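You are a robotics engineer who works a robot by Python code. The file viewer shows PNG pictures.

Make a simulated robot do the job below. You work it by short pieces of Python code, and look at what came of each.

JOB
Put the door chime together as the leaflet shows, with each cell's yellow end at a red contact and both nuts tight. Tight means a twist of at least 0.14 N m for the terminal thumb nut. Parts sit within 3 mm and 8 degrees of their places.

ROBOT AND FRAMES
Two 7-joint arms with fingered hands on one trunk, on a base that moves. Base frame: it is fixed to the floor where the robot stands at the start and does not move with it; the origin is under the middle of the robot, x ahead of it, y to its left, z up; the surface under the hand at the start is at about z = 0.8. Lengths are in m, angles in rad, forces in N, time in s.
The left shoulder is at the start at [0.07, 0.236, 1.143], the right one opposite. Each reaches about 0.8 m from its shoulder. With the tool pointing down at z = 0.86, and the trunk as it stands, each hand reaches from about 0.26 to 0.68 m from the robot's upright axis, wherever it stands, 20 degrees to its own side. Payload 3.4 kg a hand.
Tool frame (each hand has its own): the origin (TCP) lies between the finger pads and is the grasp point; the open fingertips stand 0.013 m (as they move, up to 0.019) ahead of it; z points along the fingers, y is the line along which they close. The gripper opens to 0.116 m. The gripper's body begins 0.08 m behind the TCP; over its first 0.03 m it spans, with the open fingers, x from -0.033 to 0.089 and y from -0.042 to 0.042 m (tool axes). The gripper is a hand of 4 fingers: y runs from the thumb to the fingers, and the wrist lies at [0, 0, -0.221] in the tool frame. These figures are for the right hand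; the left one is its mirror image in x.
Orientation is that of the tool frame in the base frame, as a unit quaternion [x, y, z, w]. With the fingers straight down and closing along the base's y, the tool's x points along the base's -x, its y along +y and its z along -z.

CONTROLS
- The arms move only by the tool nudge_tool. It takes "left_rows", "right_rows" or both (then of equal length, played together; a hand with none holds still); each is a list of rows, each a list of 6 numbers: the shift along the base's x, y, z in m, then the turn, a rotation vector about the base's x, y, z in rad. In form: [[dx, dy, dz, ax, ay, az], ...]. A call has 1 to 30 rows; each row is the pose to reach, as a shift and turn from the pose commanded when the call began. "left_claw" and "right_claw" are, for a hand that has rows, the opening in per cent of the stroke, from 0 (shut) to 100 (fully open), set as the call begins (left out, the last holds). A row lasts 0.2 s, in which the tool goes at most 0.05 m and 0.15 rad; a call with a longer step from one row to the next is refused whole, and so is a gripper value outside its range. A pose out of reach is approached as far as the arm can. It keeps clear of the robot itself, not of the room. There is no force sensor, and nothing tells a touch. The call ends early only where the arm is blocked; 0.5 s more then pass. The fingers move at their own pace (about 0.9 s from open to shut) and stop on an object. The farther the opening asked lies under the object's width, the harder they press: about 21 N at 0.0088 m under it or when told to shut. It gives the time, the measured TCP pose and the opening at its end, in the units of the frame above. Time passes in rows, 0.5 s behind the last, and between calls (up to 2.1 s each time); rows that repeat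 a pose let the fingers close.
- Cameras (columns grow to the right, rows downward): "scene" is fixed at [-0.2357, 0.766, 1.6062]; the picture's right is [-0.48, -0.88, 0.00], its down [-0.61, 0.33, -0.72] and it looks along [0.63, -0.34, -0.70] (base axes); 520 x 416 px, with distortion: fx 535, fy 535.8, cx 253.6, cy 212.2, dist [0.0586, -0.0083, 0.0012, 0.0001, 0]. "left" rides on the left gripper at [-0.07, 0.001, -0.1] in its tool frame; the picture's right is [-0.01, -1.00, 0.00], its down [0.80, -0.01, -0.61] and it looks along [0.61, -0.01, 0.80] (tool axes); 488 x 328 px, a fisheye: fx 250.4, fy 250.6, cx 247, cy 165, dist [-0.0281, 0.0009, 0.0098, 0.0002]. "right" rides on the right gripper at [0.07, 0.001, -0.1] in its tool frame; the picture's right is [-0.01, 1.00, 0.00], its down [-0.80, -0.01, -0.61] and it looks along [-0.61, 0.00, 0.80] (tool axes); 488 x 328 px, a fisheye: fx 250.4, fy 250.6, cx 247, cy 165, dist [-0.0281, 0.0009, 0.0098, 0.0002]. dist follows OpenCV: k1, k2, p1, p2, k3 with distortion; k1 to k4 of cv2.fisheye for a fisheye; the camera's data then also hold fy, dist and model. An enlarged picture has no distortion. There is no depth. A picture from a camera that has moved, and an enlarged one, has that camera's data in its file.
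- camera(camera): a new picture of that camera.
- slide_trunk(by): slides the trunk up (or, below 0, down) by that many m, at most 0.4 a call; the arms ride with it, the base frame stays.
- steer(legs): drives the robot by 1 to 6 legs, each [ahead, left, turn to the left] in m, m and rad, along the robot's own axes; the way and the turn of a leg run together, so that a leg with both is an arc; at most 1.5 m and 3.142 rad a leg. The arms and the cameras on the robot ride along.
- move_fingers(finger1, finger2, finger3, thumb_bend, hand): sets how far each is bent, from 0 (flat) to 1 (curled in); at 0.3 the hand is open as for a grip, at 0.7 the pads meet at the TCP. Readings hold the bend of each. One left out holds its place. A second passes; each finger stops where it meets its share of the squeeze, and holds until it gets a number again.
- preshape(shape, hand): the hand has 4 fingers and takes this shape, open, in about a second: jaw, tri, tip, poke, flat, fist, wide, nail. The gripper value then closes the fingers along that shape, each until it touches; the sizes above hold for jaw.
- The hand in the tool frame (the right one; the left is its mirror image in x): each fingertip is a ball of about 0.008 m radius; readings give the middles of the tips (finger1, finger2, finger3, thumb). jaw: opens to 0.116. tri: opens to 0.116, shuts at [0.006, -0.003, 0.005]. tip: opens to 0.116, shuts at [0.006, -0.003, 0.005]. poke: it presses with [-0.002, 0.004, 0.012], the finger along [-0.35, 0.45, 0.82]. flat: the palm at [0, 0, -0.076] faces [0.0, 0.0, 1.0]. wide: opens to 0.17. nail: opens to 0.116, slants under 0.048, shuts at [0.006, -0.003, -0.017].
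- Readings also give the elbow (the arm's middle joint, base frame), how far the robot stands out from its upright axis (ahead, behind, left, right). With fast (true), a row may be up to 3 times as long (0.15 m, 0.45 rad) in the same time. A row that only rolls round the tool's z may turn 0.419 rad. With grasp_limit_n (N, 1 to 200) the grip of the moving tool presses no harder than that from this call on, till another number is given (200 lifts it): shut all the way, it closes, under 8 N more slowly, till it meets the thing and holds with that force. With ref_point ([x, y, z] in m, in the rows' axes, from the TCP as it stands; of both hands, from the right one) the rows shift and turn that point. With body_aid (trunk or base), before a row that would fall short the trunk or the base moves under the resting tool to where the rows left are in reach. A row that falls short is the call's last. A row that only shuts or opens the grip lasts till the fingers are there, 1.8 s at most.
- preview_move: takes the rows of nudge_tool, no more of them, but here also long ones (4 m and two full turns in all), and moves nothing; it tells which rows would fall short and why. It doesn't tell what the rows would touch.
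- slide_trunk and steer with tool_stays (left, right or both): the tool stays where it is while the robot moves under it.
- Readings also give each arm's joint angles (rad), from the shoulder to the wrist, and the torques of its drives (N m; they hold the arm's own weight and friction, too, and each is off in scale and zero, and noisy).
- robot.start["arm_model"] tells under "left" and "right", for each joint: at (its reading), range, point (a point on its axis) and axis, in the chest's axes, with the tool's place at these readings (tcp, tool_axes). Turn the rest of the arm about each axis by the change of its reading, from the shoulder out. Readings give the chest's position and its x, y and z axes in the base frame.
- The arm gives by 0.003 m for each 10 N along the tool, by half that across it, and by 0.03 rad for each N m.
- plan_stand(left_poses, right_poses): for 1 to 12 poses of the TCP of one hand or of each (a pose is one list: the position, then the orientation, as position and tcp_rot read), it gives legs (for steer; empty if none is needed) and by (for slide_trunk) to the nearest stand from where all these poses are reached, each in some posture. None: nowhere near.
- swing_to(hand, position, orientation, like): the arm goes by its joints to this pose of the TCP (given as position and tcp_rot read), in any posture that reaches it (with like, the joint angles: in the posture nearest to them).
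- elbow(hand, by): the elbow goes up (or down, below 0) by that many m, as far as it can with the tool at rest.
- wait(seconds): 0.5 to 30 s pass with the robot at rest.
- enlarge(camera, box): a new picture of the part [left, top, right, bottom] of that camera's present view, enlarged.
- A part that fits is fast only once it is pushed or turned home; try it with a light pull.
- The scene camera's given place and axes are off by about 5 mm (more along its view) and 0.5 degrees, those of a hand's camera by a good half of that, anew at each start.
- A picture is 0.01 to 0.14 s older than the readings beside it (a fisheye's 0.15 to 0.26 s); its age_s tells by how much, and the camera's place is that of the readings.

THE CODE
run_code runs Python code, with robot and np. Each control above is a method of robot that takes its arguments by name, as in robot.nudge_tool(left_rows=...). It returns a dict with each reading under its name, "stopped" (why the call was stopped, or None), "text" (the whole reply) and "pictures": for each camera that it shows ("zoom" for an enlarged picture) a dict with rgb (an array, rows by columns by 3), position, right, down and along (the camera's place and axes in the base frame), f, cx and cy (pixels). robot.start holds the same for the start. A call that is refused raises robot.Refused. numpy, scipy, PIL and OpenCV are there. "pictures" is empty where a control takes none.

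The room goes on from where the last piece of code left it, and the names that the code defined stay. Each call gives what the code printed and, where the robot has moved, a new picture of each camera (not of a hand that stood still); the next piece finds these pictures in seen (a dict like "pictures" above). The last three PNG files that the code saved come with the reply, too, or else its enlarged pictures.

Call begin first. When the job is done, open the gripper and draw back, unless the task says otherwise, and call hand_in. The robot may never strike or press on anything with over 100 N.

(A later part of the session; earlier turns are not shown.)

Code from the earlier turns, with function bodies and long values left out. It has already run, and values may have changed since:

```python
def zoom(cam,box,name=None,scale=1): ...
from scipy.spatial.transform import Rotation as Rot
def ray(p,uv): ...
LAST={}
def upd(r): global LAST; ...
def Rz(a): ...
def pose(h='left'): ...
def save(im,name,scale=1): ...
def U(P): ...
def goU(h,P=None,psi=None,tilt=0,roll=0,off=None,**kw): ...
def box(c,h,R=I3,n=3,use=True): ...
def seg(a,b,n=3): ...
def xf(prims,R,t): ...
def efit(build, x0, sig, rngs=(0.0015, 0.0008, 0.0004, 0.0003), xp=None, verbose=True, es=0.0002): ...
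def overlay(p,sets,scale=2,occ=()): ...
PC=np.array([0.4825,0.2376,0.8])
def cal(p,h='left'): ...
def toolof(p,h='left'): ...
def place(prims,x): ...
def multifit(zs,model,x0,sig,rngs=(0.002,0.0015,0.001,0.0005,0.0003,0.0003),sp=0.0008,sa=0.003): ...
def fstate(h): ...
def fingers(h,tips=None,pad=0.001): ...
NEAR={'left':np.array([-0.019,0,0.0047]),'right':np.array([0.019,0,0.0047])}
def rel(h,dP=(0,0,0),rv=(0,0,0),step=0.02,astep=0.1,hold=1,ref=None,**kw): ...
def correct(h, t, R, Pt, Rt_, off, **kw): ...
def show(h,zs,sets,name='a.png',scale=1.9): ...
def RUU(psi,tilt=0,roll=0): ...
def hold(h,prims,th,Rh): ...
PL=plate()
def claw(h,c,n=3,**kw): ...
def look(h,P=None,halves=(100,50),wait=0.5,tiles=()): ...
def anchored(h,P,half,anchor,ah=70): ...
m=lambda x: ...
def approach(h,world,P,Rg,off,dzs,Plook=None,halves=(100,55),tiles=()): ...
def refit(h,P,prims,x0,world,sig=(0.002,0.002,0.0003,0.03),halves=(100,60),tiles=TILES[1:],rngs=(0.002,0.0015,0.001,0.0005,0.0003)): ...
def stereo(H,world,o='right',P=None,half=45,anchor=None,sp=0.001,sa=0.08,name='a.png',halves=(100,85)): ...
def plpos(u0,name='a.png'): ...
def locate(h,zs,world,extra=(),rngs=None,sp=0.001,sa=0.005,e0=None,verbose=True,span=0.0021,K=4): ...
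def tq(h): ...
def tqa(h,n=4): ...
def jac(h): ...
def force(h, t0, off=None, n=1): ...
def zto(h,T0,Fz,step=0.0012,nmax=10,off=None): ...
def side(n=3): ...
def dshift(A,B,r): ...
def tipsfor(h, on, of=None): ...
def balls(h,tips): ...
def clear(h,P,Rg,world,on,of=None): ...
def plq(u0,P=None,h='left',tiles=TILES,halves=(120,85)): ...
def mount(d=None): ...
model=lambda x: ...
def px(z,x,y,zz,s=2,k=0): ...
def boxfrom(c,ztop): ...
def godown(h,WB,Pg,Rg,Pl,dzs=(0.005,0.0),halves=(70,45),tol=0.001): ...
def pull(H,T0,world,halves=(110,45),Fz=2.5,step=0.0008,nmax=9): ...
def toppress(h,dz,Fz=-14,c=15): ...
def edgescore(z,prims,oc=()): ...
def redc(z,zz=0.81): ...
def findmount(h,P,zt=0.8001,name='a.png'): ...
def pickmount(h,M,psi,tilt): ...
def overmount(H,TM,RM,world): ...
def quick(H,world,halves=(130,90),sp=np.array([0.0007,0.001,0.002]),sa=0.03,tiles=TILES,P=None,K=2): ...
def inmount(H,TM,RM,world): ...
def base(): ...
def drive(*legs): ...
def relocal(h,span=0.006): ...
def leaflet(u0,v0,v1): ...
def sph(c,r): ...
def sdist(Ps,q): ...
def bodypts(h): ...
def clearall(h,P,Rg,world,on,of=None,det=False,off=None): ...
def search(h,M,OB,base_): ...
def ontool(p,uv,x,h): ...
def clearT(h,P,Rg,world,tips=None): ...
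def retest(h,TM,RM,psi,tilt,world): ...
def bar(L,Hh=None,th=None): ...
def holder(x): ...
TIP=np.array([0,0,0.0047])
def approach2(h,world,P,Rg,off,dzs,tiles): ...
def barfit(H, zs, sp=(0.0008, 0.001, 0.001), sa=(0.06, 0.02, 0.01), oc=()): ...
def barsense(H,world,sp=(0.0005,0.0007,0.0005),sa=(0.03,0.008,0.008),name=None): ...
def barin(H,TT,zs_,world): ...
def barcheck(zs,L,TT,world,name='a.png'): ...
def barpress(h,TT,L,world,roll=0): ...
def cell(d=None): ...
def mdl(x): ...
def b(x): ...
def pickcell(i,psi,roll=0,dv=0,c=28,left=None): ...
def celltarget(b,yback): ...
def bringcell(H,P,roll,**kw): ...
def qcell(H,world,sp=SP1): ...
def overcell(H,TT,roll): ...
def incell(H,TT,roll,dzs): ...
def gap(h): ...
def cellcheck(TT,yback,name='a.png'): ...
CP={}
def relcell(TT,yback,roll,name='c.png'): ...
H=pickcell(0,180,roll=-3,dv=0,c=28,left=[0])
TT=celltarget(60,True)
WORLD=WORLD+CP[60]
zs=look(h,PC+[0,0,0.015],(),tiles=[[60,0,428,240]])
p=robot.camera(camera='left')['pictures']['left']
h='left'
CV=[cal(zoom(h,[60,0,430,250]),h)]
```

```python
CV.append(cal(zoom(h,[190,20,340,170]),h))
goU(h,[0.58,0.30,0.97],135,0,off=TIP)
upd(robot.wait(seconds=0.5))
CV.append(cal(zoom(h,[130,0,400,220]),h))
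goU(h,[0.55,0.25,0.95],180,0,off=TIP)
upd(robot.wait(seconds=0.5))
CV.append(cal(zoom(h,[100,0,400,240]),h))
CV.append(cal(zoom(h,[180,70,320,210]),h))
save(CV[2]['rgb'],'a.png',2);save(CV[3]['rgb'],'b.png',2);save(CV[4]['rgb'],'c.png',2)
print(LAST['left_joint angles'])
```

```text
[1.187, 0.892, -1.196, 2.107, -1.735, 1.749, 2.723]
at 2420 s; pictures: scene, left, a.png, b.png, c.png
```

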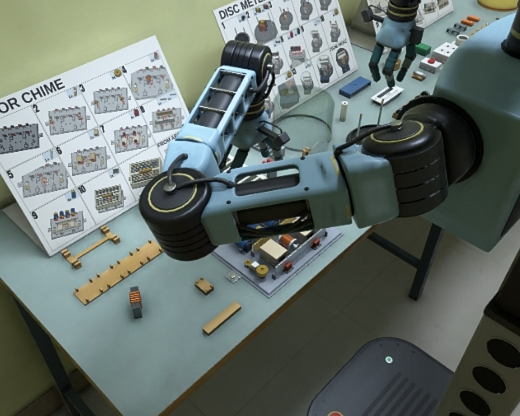

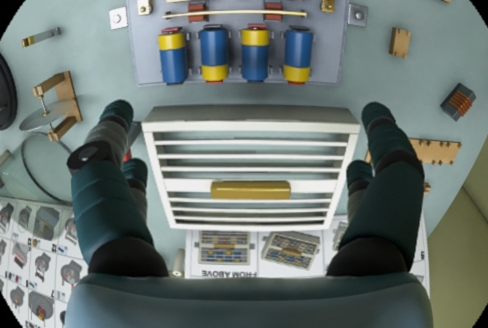

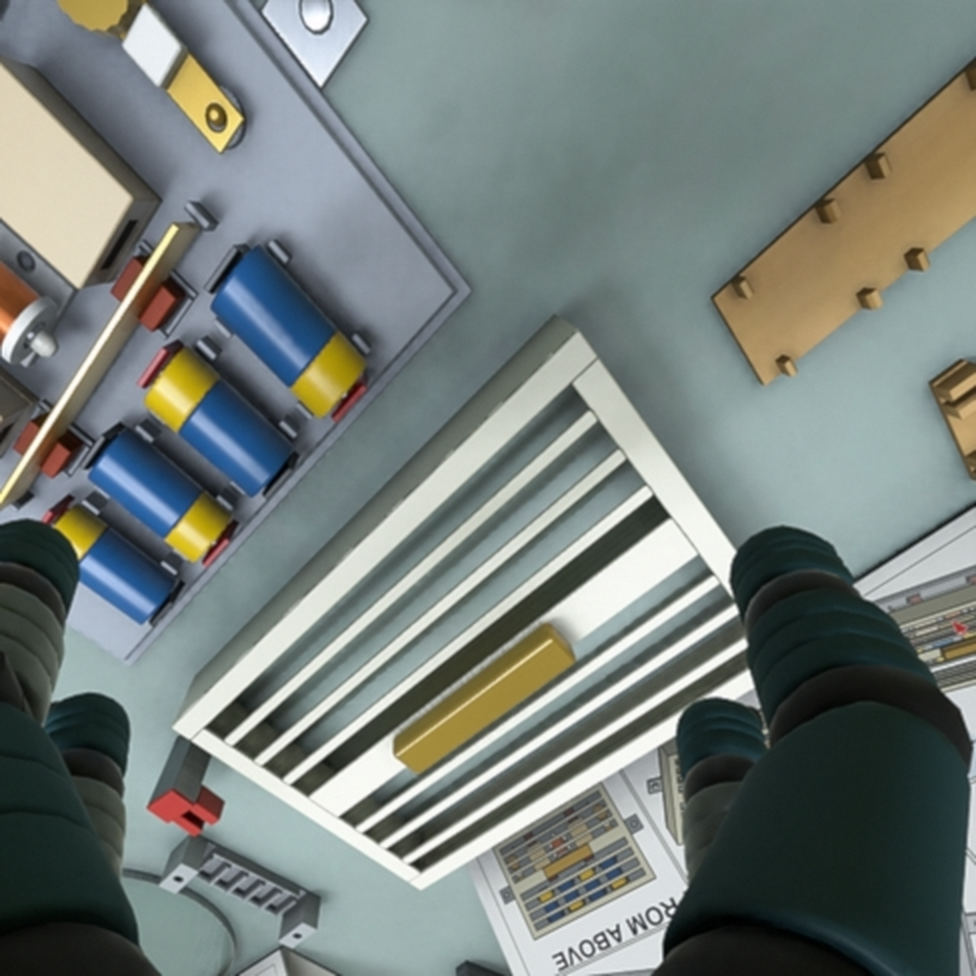

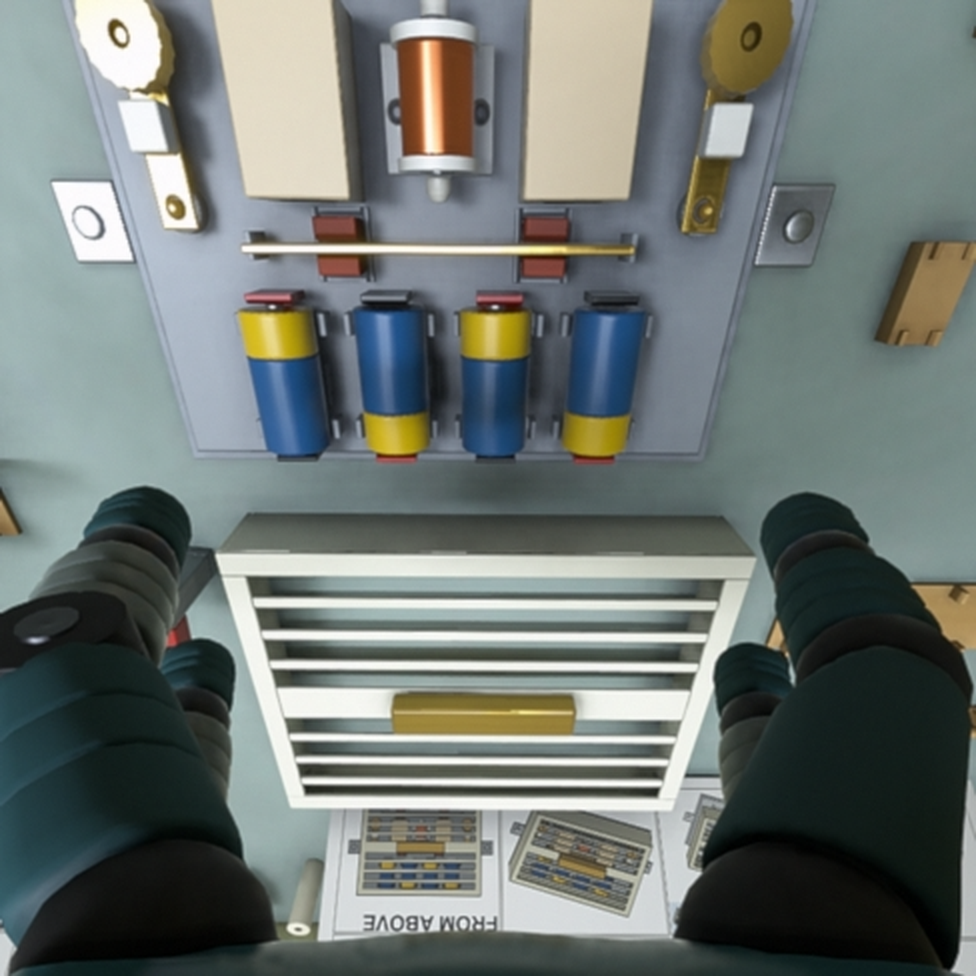

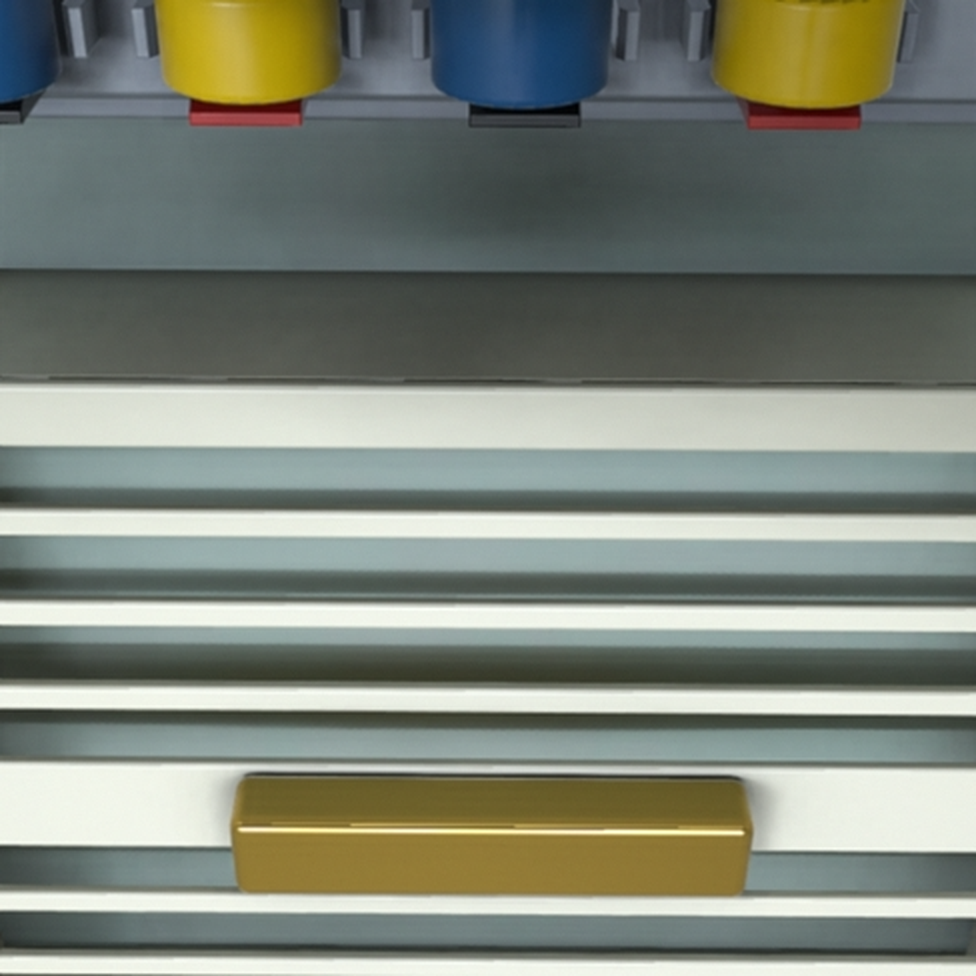

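```python
z=zoom(h,[190,215,330,300]); save(np.rot90(z['rgb'],2),'a.png',2)
def tri(obs):
    A=np.zeros((3,3));b=np.zeros(3)
    for z,x,y in obs:
        d=ray(z,((x+0.5)/2-0.5,(y+0.5)/2-0.5)).squeeze(); d=d/np.linalg.norm(d); M=np.eye(3)-np.outer(d,d); A+=M; b+=M@np.array(z['position'])
    return np.linalg.solve(A,b)
print('FL',tri([(CV[0],338,207),(CV[2],578,335),(CV[3],756,557)]).round(4))
print('FR',tri([(CV[0],407,630),(CV[2],174,726),(CV[3],216,553)]).round(4))
print('BR',tri([(CV[0],632,631),(CV[2],420,888),(CV[3],290,807)]).round(4))
print('BL',tri([(CV[0],742,209),(CV[3],672,810)]).round(4))
print('bot FL',tri([(CV[2],558,316),(CV[3],724,517)]).round(4), px(CV[3],248,513,0.8001))
print('handle',tri([(CV[0],518,401),(CV[2],553,637),(CV[3],575,710)]).round(4),tri([(CV[0],512,559),(CV[2],394,753),(CV[3],392,709)]).round(4),tri([(CV[0],537,559),(CV[2],414,772),(CV[3],394,733)]).round(4))
print('inner',[px(CV[0],x,y,0.844).round(4) for x,y in [(367,240),(712,241),(394,241),(403,241),(435,241),(445,241),(476,241),(486,241),(517,241),(561,241),(593,243),(603,243),(634,243),(644,243),(675,243),(685,243)]])
for q in PL: print(q['t'],q['c'].round(4),q.get('h'),q.get('r'),q['use'])
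```

```text
]
FR [0.5922 0.1427 0.8425]
BR [0.7588 0.141  0.8412]
BL [0.7562 0.367  0.8443]
bot FL [0.5943 0.369  0.7993] [0.5923 0.1418 0.8001]
handle [0.6679 0.2985 0.8557] [0.6674 0.2111 0.8555] [0.6823 0.2107 0.856 ]
inner [array([0.6027, 0.3572, 0.844 ]), array([0.7472, 0.3576, 0.844 ]), array([0.614, 0.357, 0.844]), array([0.6178, 0.357 , 0.844 ]), array([0.6312, 0.357 , 0.844 ]), array([0.6354, 0.3571, 0.844 ]), array([0.6484, 0.3571, 0.844 ]), array([0.6526, 0.3572, 0.844 ]), array([0.6656, 0.3572, 0.844 ]), array([0.684 , 0.3573, 0.844 ]), array([0.6975, 0.3567, 0.844 ]), array([0.7017, 0.3568, 0.844 ]), array([0.7147, 0.3568, 0.844 ]), array([0.7189, 0.3568, 0.844 ]), array([0.7319, 0.3569, 0.844 ]), array([0.7361, 0.3569, 0.844 ])]
b [0.4825 0.2376 0.8032] [0.0791 0.1091 0.0032] None False
s [0.4034 0.1285 0.8063] None None True
s [0.4034 0.1285 0.8063] None None True
c [0.4537 0.2246 0.8082] None 0.002511278643447296 True
c [0.4667 0.1956 0.8082] None 0.002511278643447296 True
c [0.4407 0.1956 0.8082] None 0.002511278643447296 True
b [0.4878 0.1942 0.8077] [0.0106 0.0013 0.0014] None False
b [0.4784 0.2027 0.8077] [0.0013 0.0097 0.0014] None False
s [0.4772 0.1929 0.8063] None None True
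s [0.4772 0.1957 0.8063] None None True
s [0.4772 0.1929 0.8099] None None True
s [0.4772 0.1957 0.8099] None None True
b [0.4878 0.2111 0.8077] [0.0106 0.0013 0.0014] None False
b [0.4972 0.2027 0.8077] [0.0013 0.0097 0.0014] None False
s [0.4772 0.2124 0.8063] None None True
s [0.4984 0.1957 0.8063] None None True
s [0.4772 0.2124 0.8099] None None True
s [0.4984 0.1957 0.8099] None None True
b [0.4199 0.1871 0.8077] [0.0106 0.0013 0.0014] None False
b [0.4105 0.1956 0.8077] [0.0013 0.0097 0.0014] None False
s [0.4093 0.1859 0.8063] None None True
s [0.4093 0.1886 0.8063] None None True
s [0.4093 0.1859 0.8099] None None True
s [0.4093 0.1886 0.8099] None None True
b [0.4199 0.2041 0.8077] [0.0106 0.0013 0.0014] None False
b [0.4293 0.1956 0.8077] [0.0013 0.0097 0.0014] None False
s [0.4093 0.2054 0.8063] None None True
s [0.4305 0.1886 0.8063] None None True
s [0.4093 0.2054 0.8099] None None True
s [0.4305 0.1886 0.8099] None None True
c [0.4778 0.1496 0.8102] None 0.006961313830907108 True
c [0.4778 0.1496 0.8168] None 0.002325341070269384 True
r [0.4778 0.1496 0.8204] None 0.0015 True
c [0.4397 0.1496 0.8102] None 0.006961313830907108 True
c [0.4397 0.1496 0.8196] None 0.002325341070269384 True
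r [0.4397 0.1496 0.826 ] None 0.0015 True
b [0.4878 0.1728 0.8132] [0.004  0.0015 0.0069] None True
b [0.4199 0.1602 0.8132] [0.004  0.0015 0.0069] None True
s [0.5616 0.1285 0.8063] None None True
s [0.4034 0.3467 0.8063] None None True
c [0.4537 0.2506 0.8082] None 0.002511278643447296 True
c [0.4667 0.2796 0.8082] None 0.002511278643447296 True
c [0.4407 0.2796 0.8082] None 0.002511278643447296 True
b [0.4878 0.2641 0.8077] [0.0106 0.0013 0.0014] None False
b [0.4784 0.2725 0.8077] [0.0013 0.0097 0.0014] None False
s [0.4772 0.2628 0.8063] None None True
s [0.4772 0.2655 0.8063] None None True
s [0.4772 0.2628 0.8099] None None True
s [0.4772 0.2655 0.8099] None None True
b [0.4878 0.281  0.8077] [0.0106 0.0013 0.0014] None False
b [0.4972 0.2725 0.8077] [0.0013 0.0097 0.0014] None False
s [0.4772 0.2823 0.8063] None None True
s [0.4984 0.2655 0.8063] None None True
s [0.4772 0.2823 0.8099] None None True
s [0.4984 0.2655 0.8099] None None True
b [0.4199 0.2711 0.8077] [0.0106 0.0013 0.0014] None False
b [0.4105 0.2796 0.8077] [0.0013 0.0097 0.0014] None False
s [0.4093 0.2698 0.8063] None None True
s [0.4093 0.2726 0.8063] None None True
s [0.4093 0.2698 0.8099] None None True
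s [0.4093 0.2726 0.8099] None None True
b [0.4199 0.2881 0.8077] [0.0106 0.0013 0.0014] None False
b [0.4293 0.2796 0.8077] [0.0013 0.0097 0.0014] None False
s [0.4093 0.2893 0.8063] None None True
s [0.4305 0.2726 0.8063] None None True
s [0.4093 0.2893 0.8099] None None True
s [0.4305 0.2726 0.8099] None None True
c [0.4778 0.3256 0.8102] None 0.006961313830907108 True
c [0.4778 0.3256 0.8168] None 0.002325341070269384 True
r [0.4778 0.3256 0.8204] None 0.0015 True
c [0.4397 0.3256 0.8102] None 0.006961313830907108 True
c [0.4397 0.3256 0.8196] None 0.002325341070269384 True
r [0.4397 0.3256 0.826 ] None 0.0015 True
b [0.4878 0.3024 0.8132] [0.004  0.0015 0.0069] None True
b [0.4199 0.315  0.8132] [0.004  0.0015 0.0069] None True
b [0.5026 0.2976 0.817 ] [0.0015 0.008  0.0107] None True
b [0.5576 0.2976 0.817 ] [0.0015 0.008  0.0107] None True
b [0.5113 0.2827 0.8117] [0.0035 0.0015 0.0054] None True
b [0.5113 0.3125 0.8117] [0.0035 0.0015 0.0054] None True
b [0.5487 0.2827 0.8117] [0.0035 0.0015 0.0054] None True
b [0.5487 0.3125 0.8117] [0.0035 0.0015 0.0054] None True
s [0.5135 0.2926 0.8063] None None True
s [0.5387 0.2966 0.8063] None None True
s [0.544  0.2914 0.8063] None None True
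s [0.5437 0.2956 0.8063] None None True
s [0.543  0.2963 0.8063] None None True
s [0.5437 0.2996 0.8063] None None True
s [0.547  0.2963 0.8063] None None True
s [0.5153 0.2926 0.8063] None None True
s [0.5512 0.2966 0.8063] None None True
s [0.544  0.3038 0.8063] None None True
s [0.5463 0.2956 0.8063] None None True
s [0.543  0.2989 0.8063] None None True
s [0.5463 0.2996 0.8063] None None True
s [0.547  0.2989 0.8063] None None True
b [0.5026 0.2576 0.817 ] [0.0015 0.008  0.0107] None True
b [0.5576 0.2576 0.817 ] [0.0015 0.008  0.0107] None True
b [0.5113 0.2427 0.8117] [0.0035 0.0015 0.0054] None True
b [0.5113 0.2725 0.8117] [0.0035 0.0015 0.0054] None True
b [0.5487 0.2427 0.8117] [0.0035 0.0015 0.0054] None True
b [0.5487 0.2725 0.8117] [0.0035 0.0015 0.0054] None True
s [0.5447 0.2526 0.8063] None None True
s [0.5109 0.2566 0.8063] None None True
s [0.5161 0.2514 0.8063] None None True
s [0.5158 0.2556 0.8063] None None True
s [0.5151 0.2563 0.8063] None None True
s [0.5158 0.2596 0.8063] None None True
s [0.5191 0.2563 0.8063] None None True
s [0.5465 0.2526 0.8063] None None True
s [0.5234 0.2566 0.8063] None None True
s [0.5161 0.2639 0.8063] None None True
s [0.5184 0.2556 0.8063] None None True
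s [0.5151 0.2589 0.8063] None None True
s [0.5184 0.2596 0.8063] None None True
s [0.5191 0.2589 0.8063] None None True
b [0.5026 0.2176 0.817 ] [0.0015 0.008  0.0107] None True
b [0.5576 0.2176 0.817 ] [0.0015 0.008  0.0107] None True
b [0.5113 0.2027 0.8117] [0.0035 0.0015 0.0054] None True
b [0.5113 0.2325 0.8117] [0.0035 0.0015 0.0054] None True
b [0.5487 0.2027 0.8117] [0.0035 0.0015 0.0054] None True
b [0.5487 0.2325 0.8117] [0.0035 0.0015 0.0054] None True
s [0.5135 0.2126 0.8063] None None True
s [0.5387 0.2166 0.8063] None None True
s [0.544  0.2114 0.8063] None None True
s [0.5437 0.2156 0.8063] None None True
s [0.543  0.2163 0.8063] None None True
s [0.5437 0.2196 0.8063] None None True
s [0.547  0.2163 0.8063] None None True
s [0.5153 0.2126 0.8063] None None True
s [0.5512 0.2166 0.8063] None None True
s [0.544  0.2238 0.8063] None None True
s [0.5463 0.2156 0.8063] None None True
s [0.543  0.2189 0.8063] None None True
s [0.5463 0.2196 0.8063] None None True
s [0.547  0.2189 0.8063] None None True
b [0.5026 0.1776 0.817 ] [0.0015 0.008  0.0107] None True
b [0.5576 0.1776 0.817 ] [0.0015 0.008  0.0107] None True
b [0.5113 0.1627 0.8117] [0.0035 0.0015 0.0054] None True
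b [0.5113 0.1925 0.8117] [0.0035 0.0015 0.0054] None True
b [0.5487 0.1627 0.8117] [0.0035 0.0015 0.0054] None True
b [0.5487 0.1925 0.8117] [0.0035 0.0015 0.0054] None True
s [0.5447 0.1726 0.8063] None None True
s [0.5109 0.1766 0.8063] None None True
s [0.5161 0.1714 0.8063] None None True
s [0.5158 0.1756 0.8063] None None True
s [0.5151 0.1763 0.8063] None None True
s [0.5158 0.1796 0.8063] None None True
s [0.5191 0.1763 0.8063] None None True
s [0.5465 0.1726 0.8063] None None True
s [0.5234 0.1766 0.8063] None None True
s [0.5161 0.1839 0.8063] None None True
s [0.5184 0.1756 0.8063] None None True
s [0.5151 0.1789 0.8063] None None True
s [0.5184 0.1796 0.8063] None None True
s [0.5191 0.1789 0.8063] None None True
at 2420 s; pictures: a.png
```

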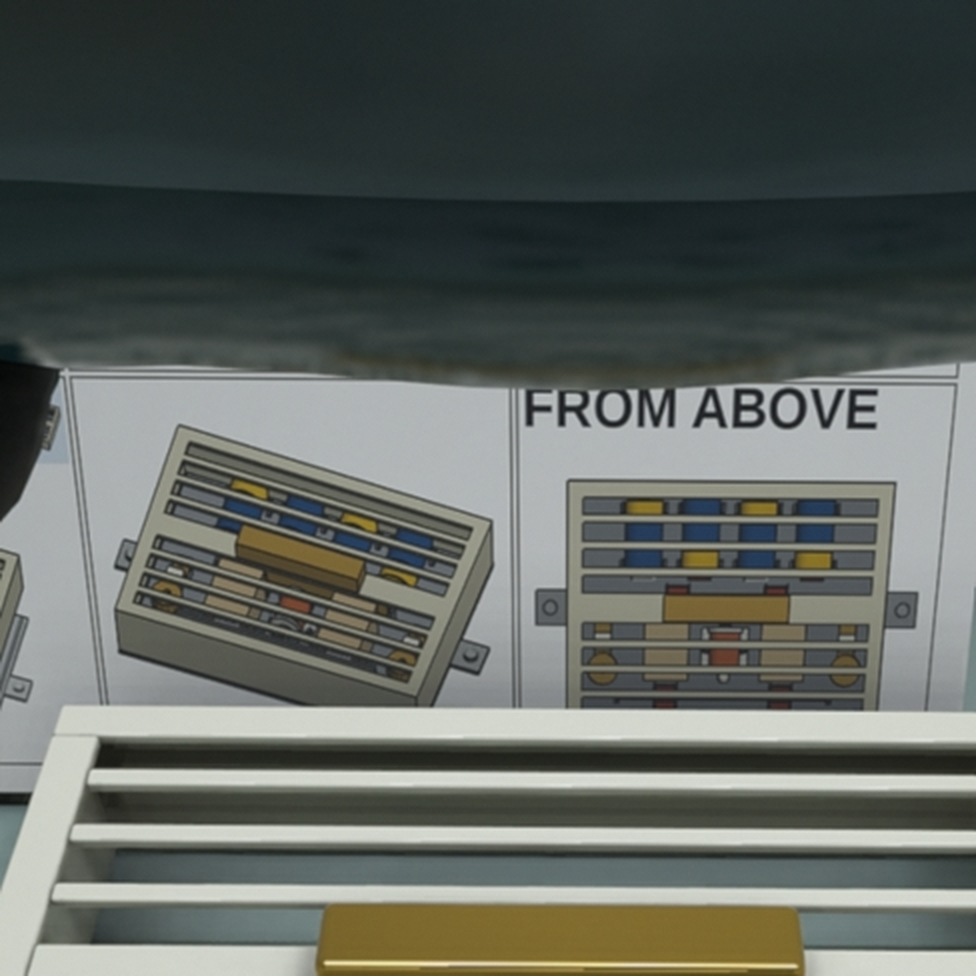

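```python
def coverm(d):
    hu,hv,H_,fw,sw,cw,s1,pit,gu,gv,gt=d; M=[]; e=0.0003
    for s in (-1,1):
        M+=[box([s*(hu-0.0015),0,H_/2],[0.0015-e,hv-e,H_/2-e],use=False),box([0,s*(hv-0.0015),H_/2],[hu-e,0.0015-e,H_/2-e],use=False)]
        M+=[box([s*(hu-fw/2),0,H_-0.0015],[fw/2-e,hv-e,0.0015-e],use=False),box([0,s*(hv-fw/2),H_-0.0015],[hu-e,fw/2-e,0.0015-e],use=False)]
        M+=[seg([s*hu,-hv,H_],[s*hu,hv,H_],12),seg([-hu,s*hv,H_],[hu,s*hv,H_],10)]
        M+=[seg([s*hu,-hv,0],[s*hu,hv,0],12),seg([-hu,s*hv,0],[hu,s*hv,0],10)]
        M+=[seg([s*(hu-fw),-hv+fw,H_],[s*(hu-fw),hv-fw,H_],8)]
        for q in (-1,1):
            M+=[seg([s*hu,q*hv,0],[s*hu,q*hv,H_],3)]
            M+=[seg([s*cw,q*(gv+0.005),H_],[s*cw,q*(hv-fw),H_],4)]
            for k in range(4):
                a0=cw if k==0 else s1+(k-1)*pit+sw; a1=hu-fw if k==3 else s1+k*pit-sw
                M+=[seg([s*(a0+0.002),q*(hv-fw),H_],[s*(a1-0.002),q*(hv-fw),H_],2)]
            for k in range(3): M+=[seg([s*(s1+k*pit)+q*sw,-hv+fw,H_],[s*(s1+k*pit)+q*sw,hv-fw,H_],6)]
        for k in range(3): M+=[box([s*(s1+k*pit),0,H_-0.0015],[sw-e,hv-fw,0.0015-e],use=False)]
    M+=[box([0,0,H_-0.0015],[cw-e,hv-fw,0.0015-e],use=False),box([0,0,(H_+gt)/2],[gu,gv,(gt-H_)/2],n=5)]
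    return M
d0=np.array([0.083,0.113,0.043,0.0105,0.002,0.009,0.0245,0.0172,0.008,0.044,0.056])
def cm(x): return place(coverm(x[3:]),[x[0],x[1],0.8001,x[2]])+WORLD
import time as _t; t0=_t.time()
x,sd,CVq=multifit(CV,cm,np.r_[0.675,0.2545,0,d0],np.r_[0.002,0.002,0.01,[0.001]*11],rngs=(0.002,0.0015,0.001,0.0006,0.0004,0.0003),sp=0.0015,sa=0.005)
print((x*1000).round(2),(sd*1000).round(2),_t.time()-t0)
CX=x; COV=coverm(x[3:]); CP=np.array([x[0],x[1],0.8001]); 
for i,n in zip((0,2,3),'abc'): save(overlay(CVq[i],[(place(COV,[*CP,x[2]]),(255,0,0)),(WORLD,(0,255,0))],2),n+'.png')
for a,b in zip(CV,CVq): print(((np.array(b['position'])-np.array(a['position']))*1000).round(1))
```

```text
efit n 4436 med mm 0.408
[675.44 254.16  -1.59  83.63 113.33  42.26  10.47   2.47  10.01  24.49  17.54   8.28  44.19  56.11] [0.08 0.05 0.41 0.06 0.06 0.09 0.03 0.02 0.05 0.05 0.03 0.06 0.05 0.13] 17.83872103691101
[ 0.  -1.   0.7]
[0.9 0.5 0.5]
[-1.7 -0.   0.5]
[-0.2 -0.6  0.3]
[-0.3 -0.5  0.1]
at 2420 s; pictures: a.png, b.png, c.png
```

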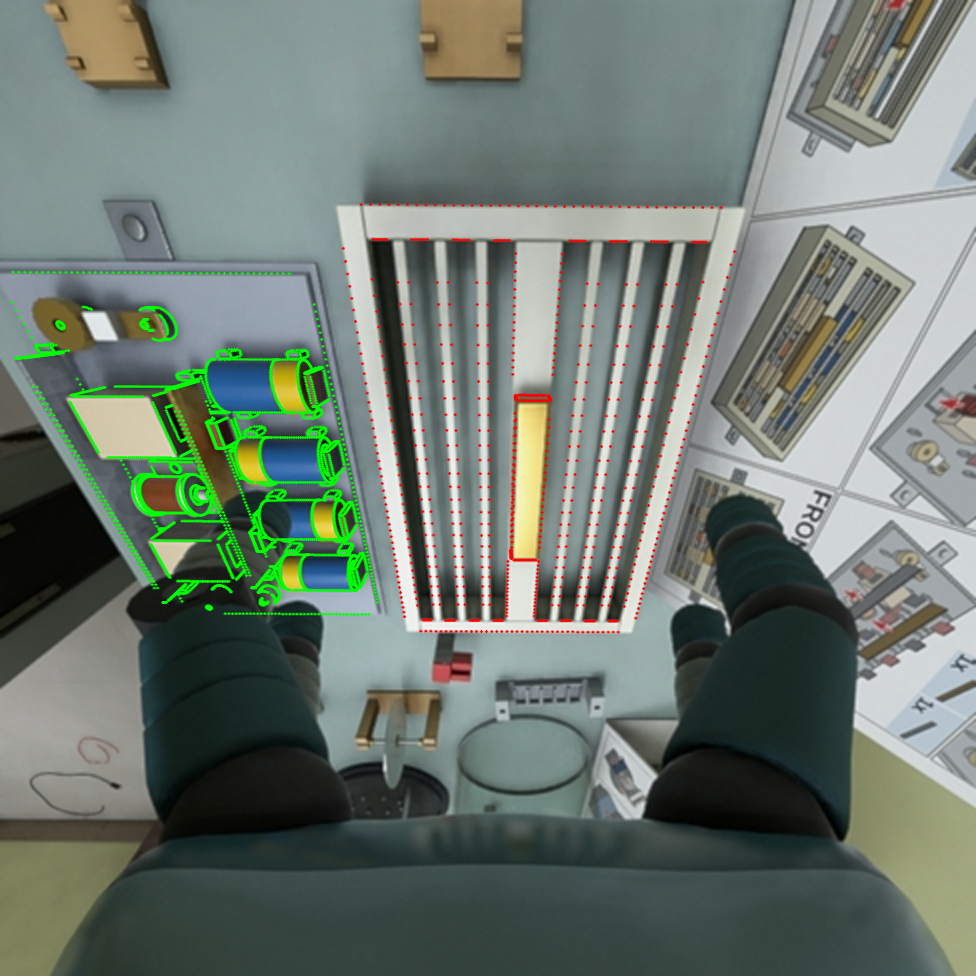

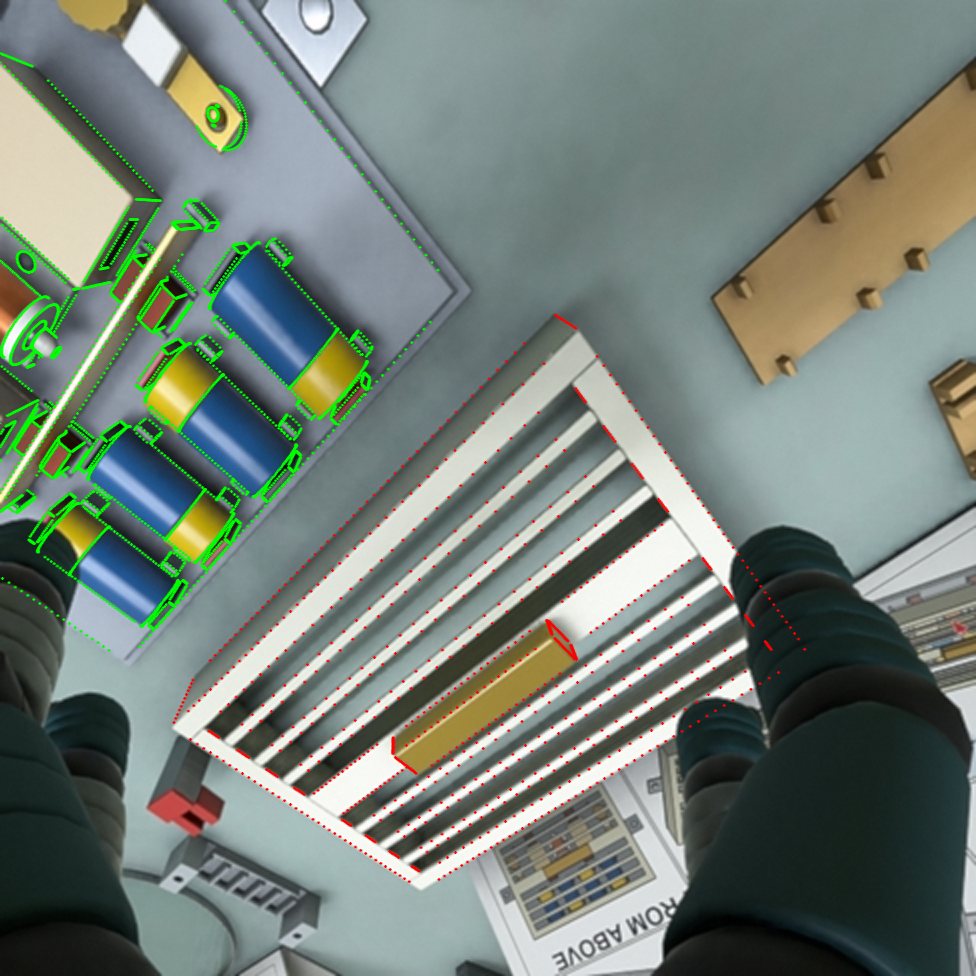

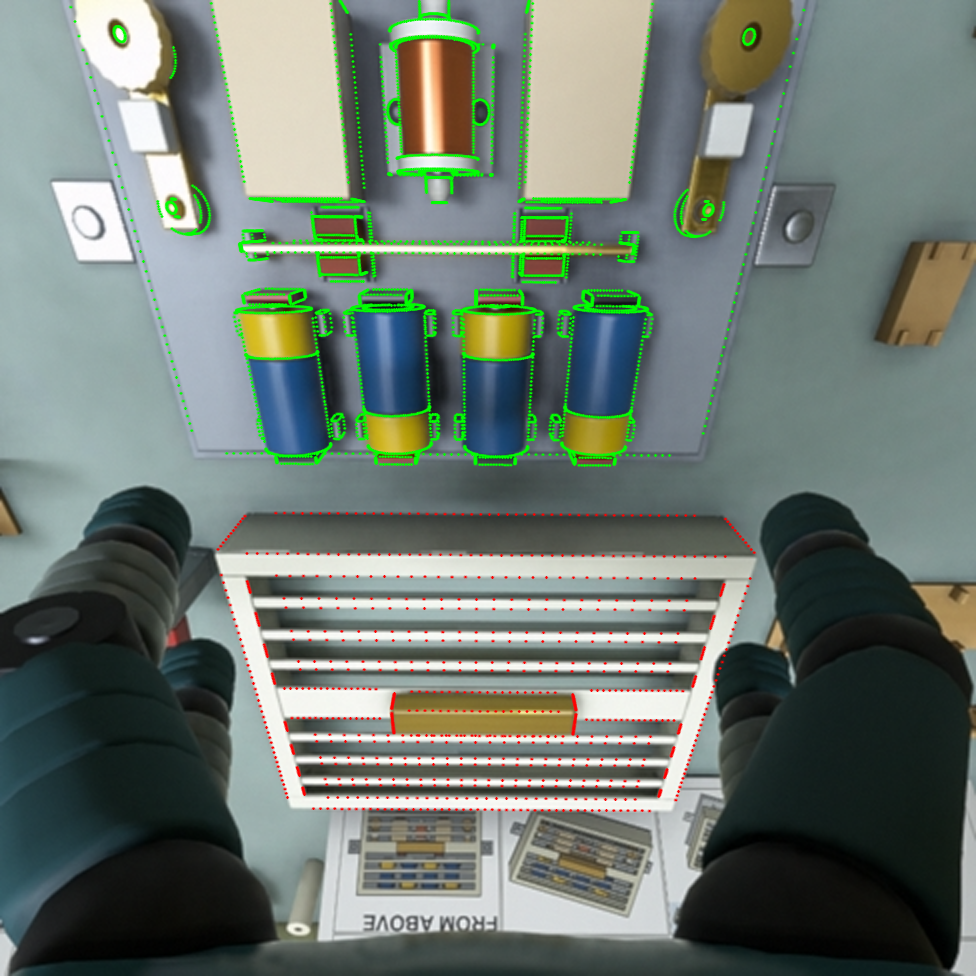

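```python
dC=CX[3:].copy(); dC[0]=0.0833; dC[1]=0.1131; dC[2]=0.0426; dC[4]=0.0022; dC[5]=0.0096; dC[8]=0.0081; dC[10]=0.0561
COV=coverm(dC); COVW=place(COV,[*CP,CX[2]])
goU(h,[0.60,0.255,0.95],135,0,off=TIP)
goU(h,[CP[0],CP[1],0.93],90,0,off=TIP)
claw(h,60,4); upd(robot.preshape(shape='tip',hand=h)); claw(h,26,5,grasp_limit_n=20); fstate(h); print(gap(h))
Pg=np.array([CP[0],CP[1],0.8001+0.0426+0.0096]); Rg=Rz(np.degrees(CX[2]))@RUU(90)
goU(h,Pg+[0,0,0.03],90,0,off=TIP,step=0.02)
TC=[[10,0,245,235],[245,0,480,235]]
zs,t,R=approach2(h,COVW,Pg,Rg,TIP,[0.016,None],TC)
show(h,zs,[(COVW,(255,0,0))],'a.png',1.9)
print(clearall(h,Pg,Rg,[q for q in COVW if q['t']=='b'],0.030,det=True,off=TIP))
```

```text
w 0.0298 [0.6, 0.6, 0.6, 0.6] [[-18.7, 22.3, 4.7], [19.3, 22.6, 4.5], [19.2, -23.6, 4.2], [-18.2, -23.0, 5.0]]
29.3
  move mm [  1.15   2.01 -13.71] deg [0.13 0.31 0.2 ]
AT [ 0.16  2.02 15.6 ] [-0.6 -0.3  0.2]
[(1.9, 4), (1.9, 4), (1.9, 11), (1.9, 11), (80.8, 15)]
at 2432 s; pictures: scene, left, a.png
```

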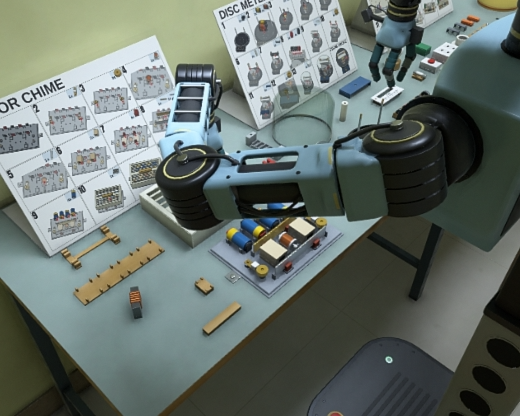

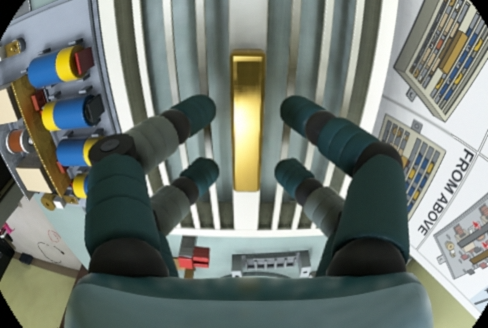

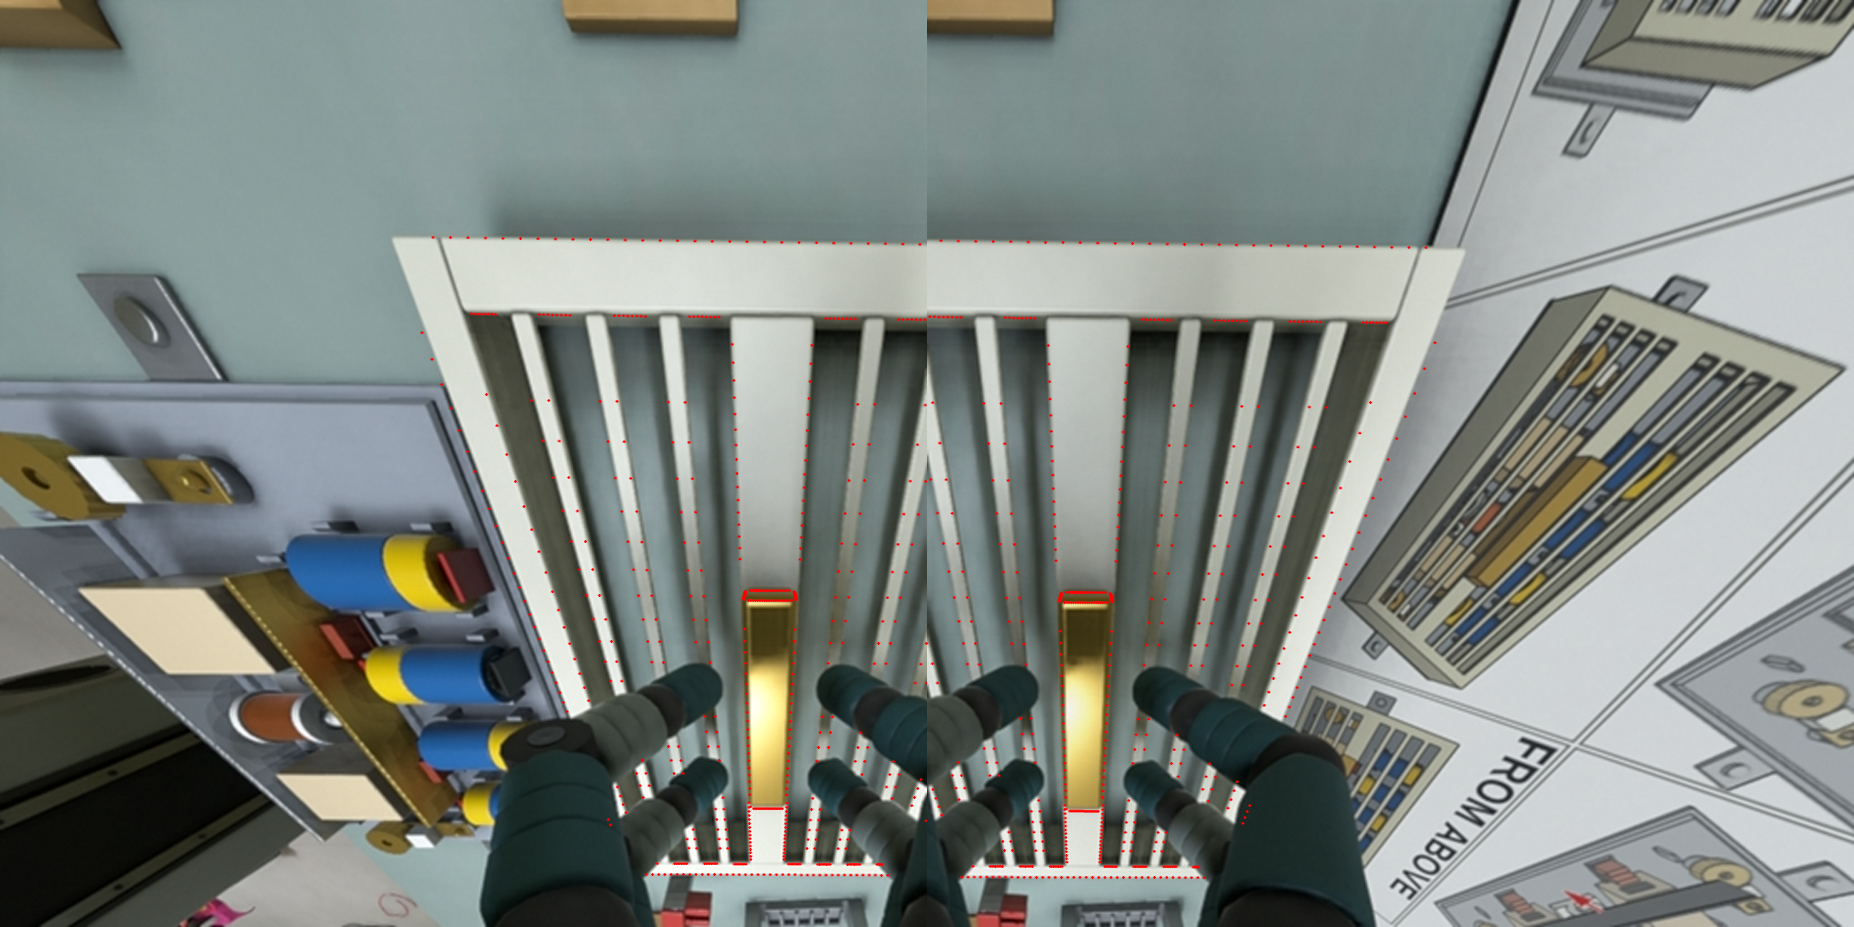

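```python
T0=tqa(h,3)
TC=[[40,0,245,205],[245,0,450,205],[150,130,350,260]]
zs,t,R=locate(h,look(h,Pg,(),tiles=TC),COVW+WORLD,K=2)
correct(h,t,R,Pg+[0,0,0.004],Rg,TIP,step=0.005); print(force(h,T0,TIP,n=2))
zs,t,R=approach2(h,COVW+WORLD,Pg,Rg,TIP,[0.0,None],TC); print(force(h,T0,TIP,n=2))
show(h,zs[:2],[(COVW,(255,0,0))],'a.png',1.9)
```

```text
cam shift mm [-0.7 -0.3  1.3] deg [ 0.06 -0.05 -0.  ] sd [0.04 0.06 0.05] score/pt 7.34 n 851
  move mm [ -0.19  -1.15 -12.34] deg [ 0.05  0.3  -0.28]
[-0.1  0.1  0.3]
  move mm [ 0.94 -0.31 -2.91] deg [-0.34 -0.07  0.17]
AT [0.13 0.6  0.88] [-0.  -0.1  0.3]
[-0.2 -0.1  0.2]
at 2439 s; pictures: scene, left, a.png
```

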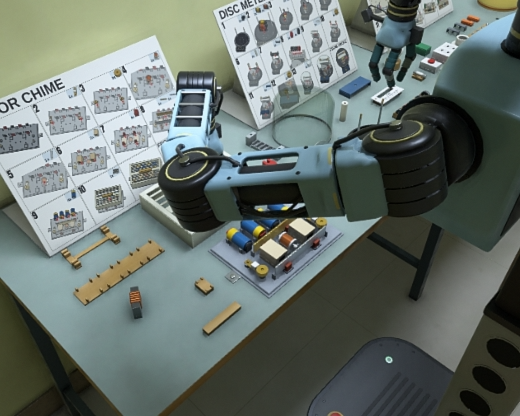

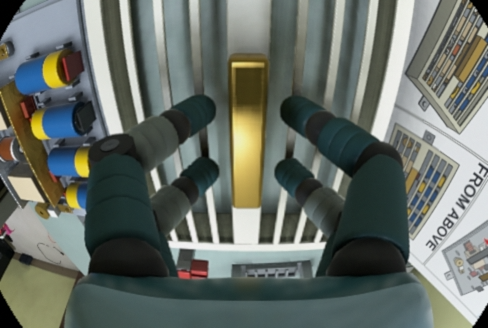

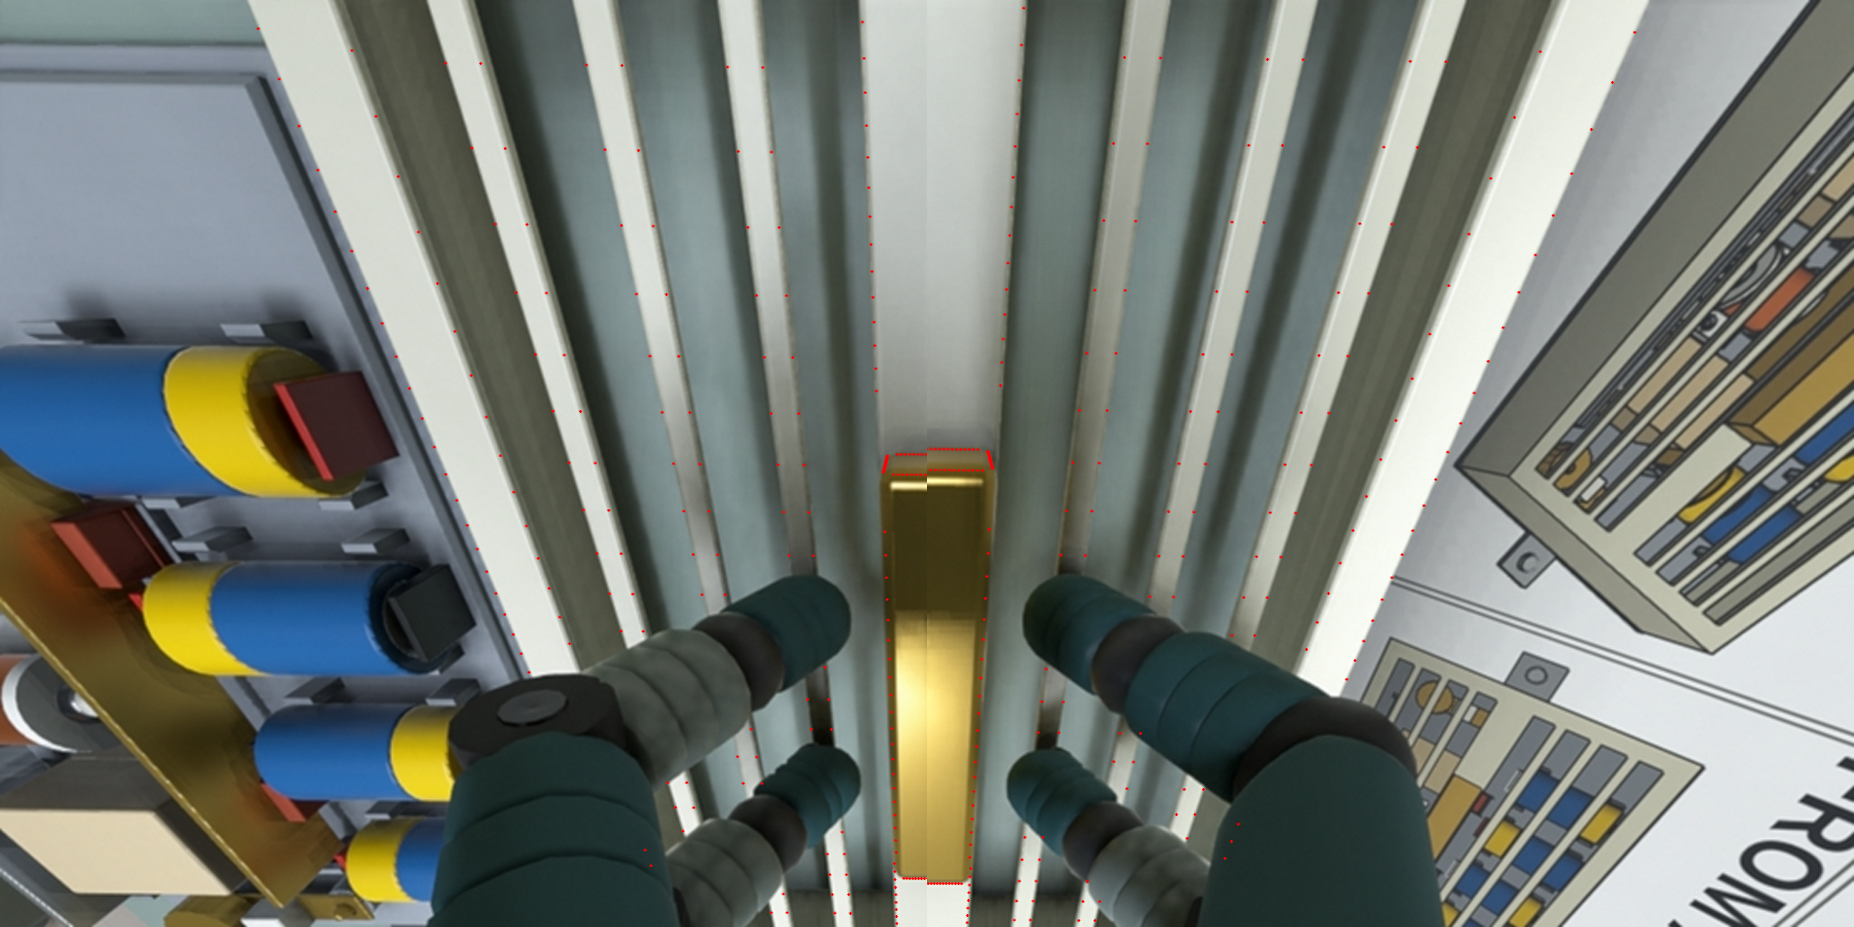

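```python
claw(h,18,4); print(gap(h),force(h,T0,TIP,n=2))
rel(h,[0,-0.0005,-0.002],step=0.001); print(force(h,T0,TIP,n=2))
claw(h,0,7,grasp_limit_n=20); fstate(h); print(gap(h),force(h,T0,TIP,n=2))
rel(h,[0,0,0.006],step=0.002); fstate(h); print(force(h,T0,TIP,n=3))
zs=look(h,Pg,(),tiles=[[10,0,245,235],[245,0,480,235],[150,130,350,260]])
t,R=toolof(zs[0],h)
def fitcov(zs,th,Rh,sp=0.002,sa=0.02,rngs=(0.002,0.0013,0.0008,0.0005,0.0003)):
    t,R=toolof(zs[0],h); oc=xf(fingers(h),R,t)
    def get(x): return th+x[:3],Rot.from_rotvec(x[3:]).as_matrix()@Rh
    def b(x):
        a,Rr=get(x); pr=xf(COV,R@Rr,t+R@a); return [(z,pr,oc) for z in zs]
    x,sd=efit(b,np.zeros(6),[sp]*3+[sa]*3,rngs); print((x[:3]*1000).round(2),np.degrees(x[3:]).round(2),(sd[:3]*1000).round(2)); return get(x)
th,Rh=fitcov(zs,np.array([0,0,0.0047+0.0426+0.0085]),Rg.T)
H=hold(h,COV,th,Rh); print(th*1000,Rot.from_matrix(R@Rh).as_euler('xyz',degrees=True),t+R@th)
show(h,zs[:2],[(xf(COV,R@Rh,t+R@th),(255,0,0))],'a.png',1.9)
```

```text
21.1 [-0.  -0.1 -0. ]
[-0.   0.1 -0. ]
w 0.015 [0.66, 0.66, 0.66, 0.65] [[-18.6, 13.9, 3.6], [19.1, 14.0, 4.3], [18.8, -13.8, 3.9], [-18.1, -14.4, 3.8]]
12.3 [0.1 0.1 1.2]
w 0.015 [0.66, 0.66, 0.66, 0.65] [[-18.6, 13.9, 3.6], [19.1, 14.0, 4.3], [18.8, -13.8, 3.9], [-18.1, -14.4, 3.8]]
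[-0.1 -0.1  1.5]
efit n 303 med mm 0.237
[-0.65  0.42 -0.69] [-0.13  0.28  0.23] [0.02 0.05 0.04]
[-0.651   0.4215 55.1109] [-0.3561  0.1621  0.0731] [0.6762 0.2548 0.8064]
at 2450 s; pictures: scene, left, a.png
```

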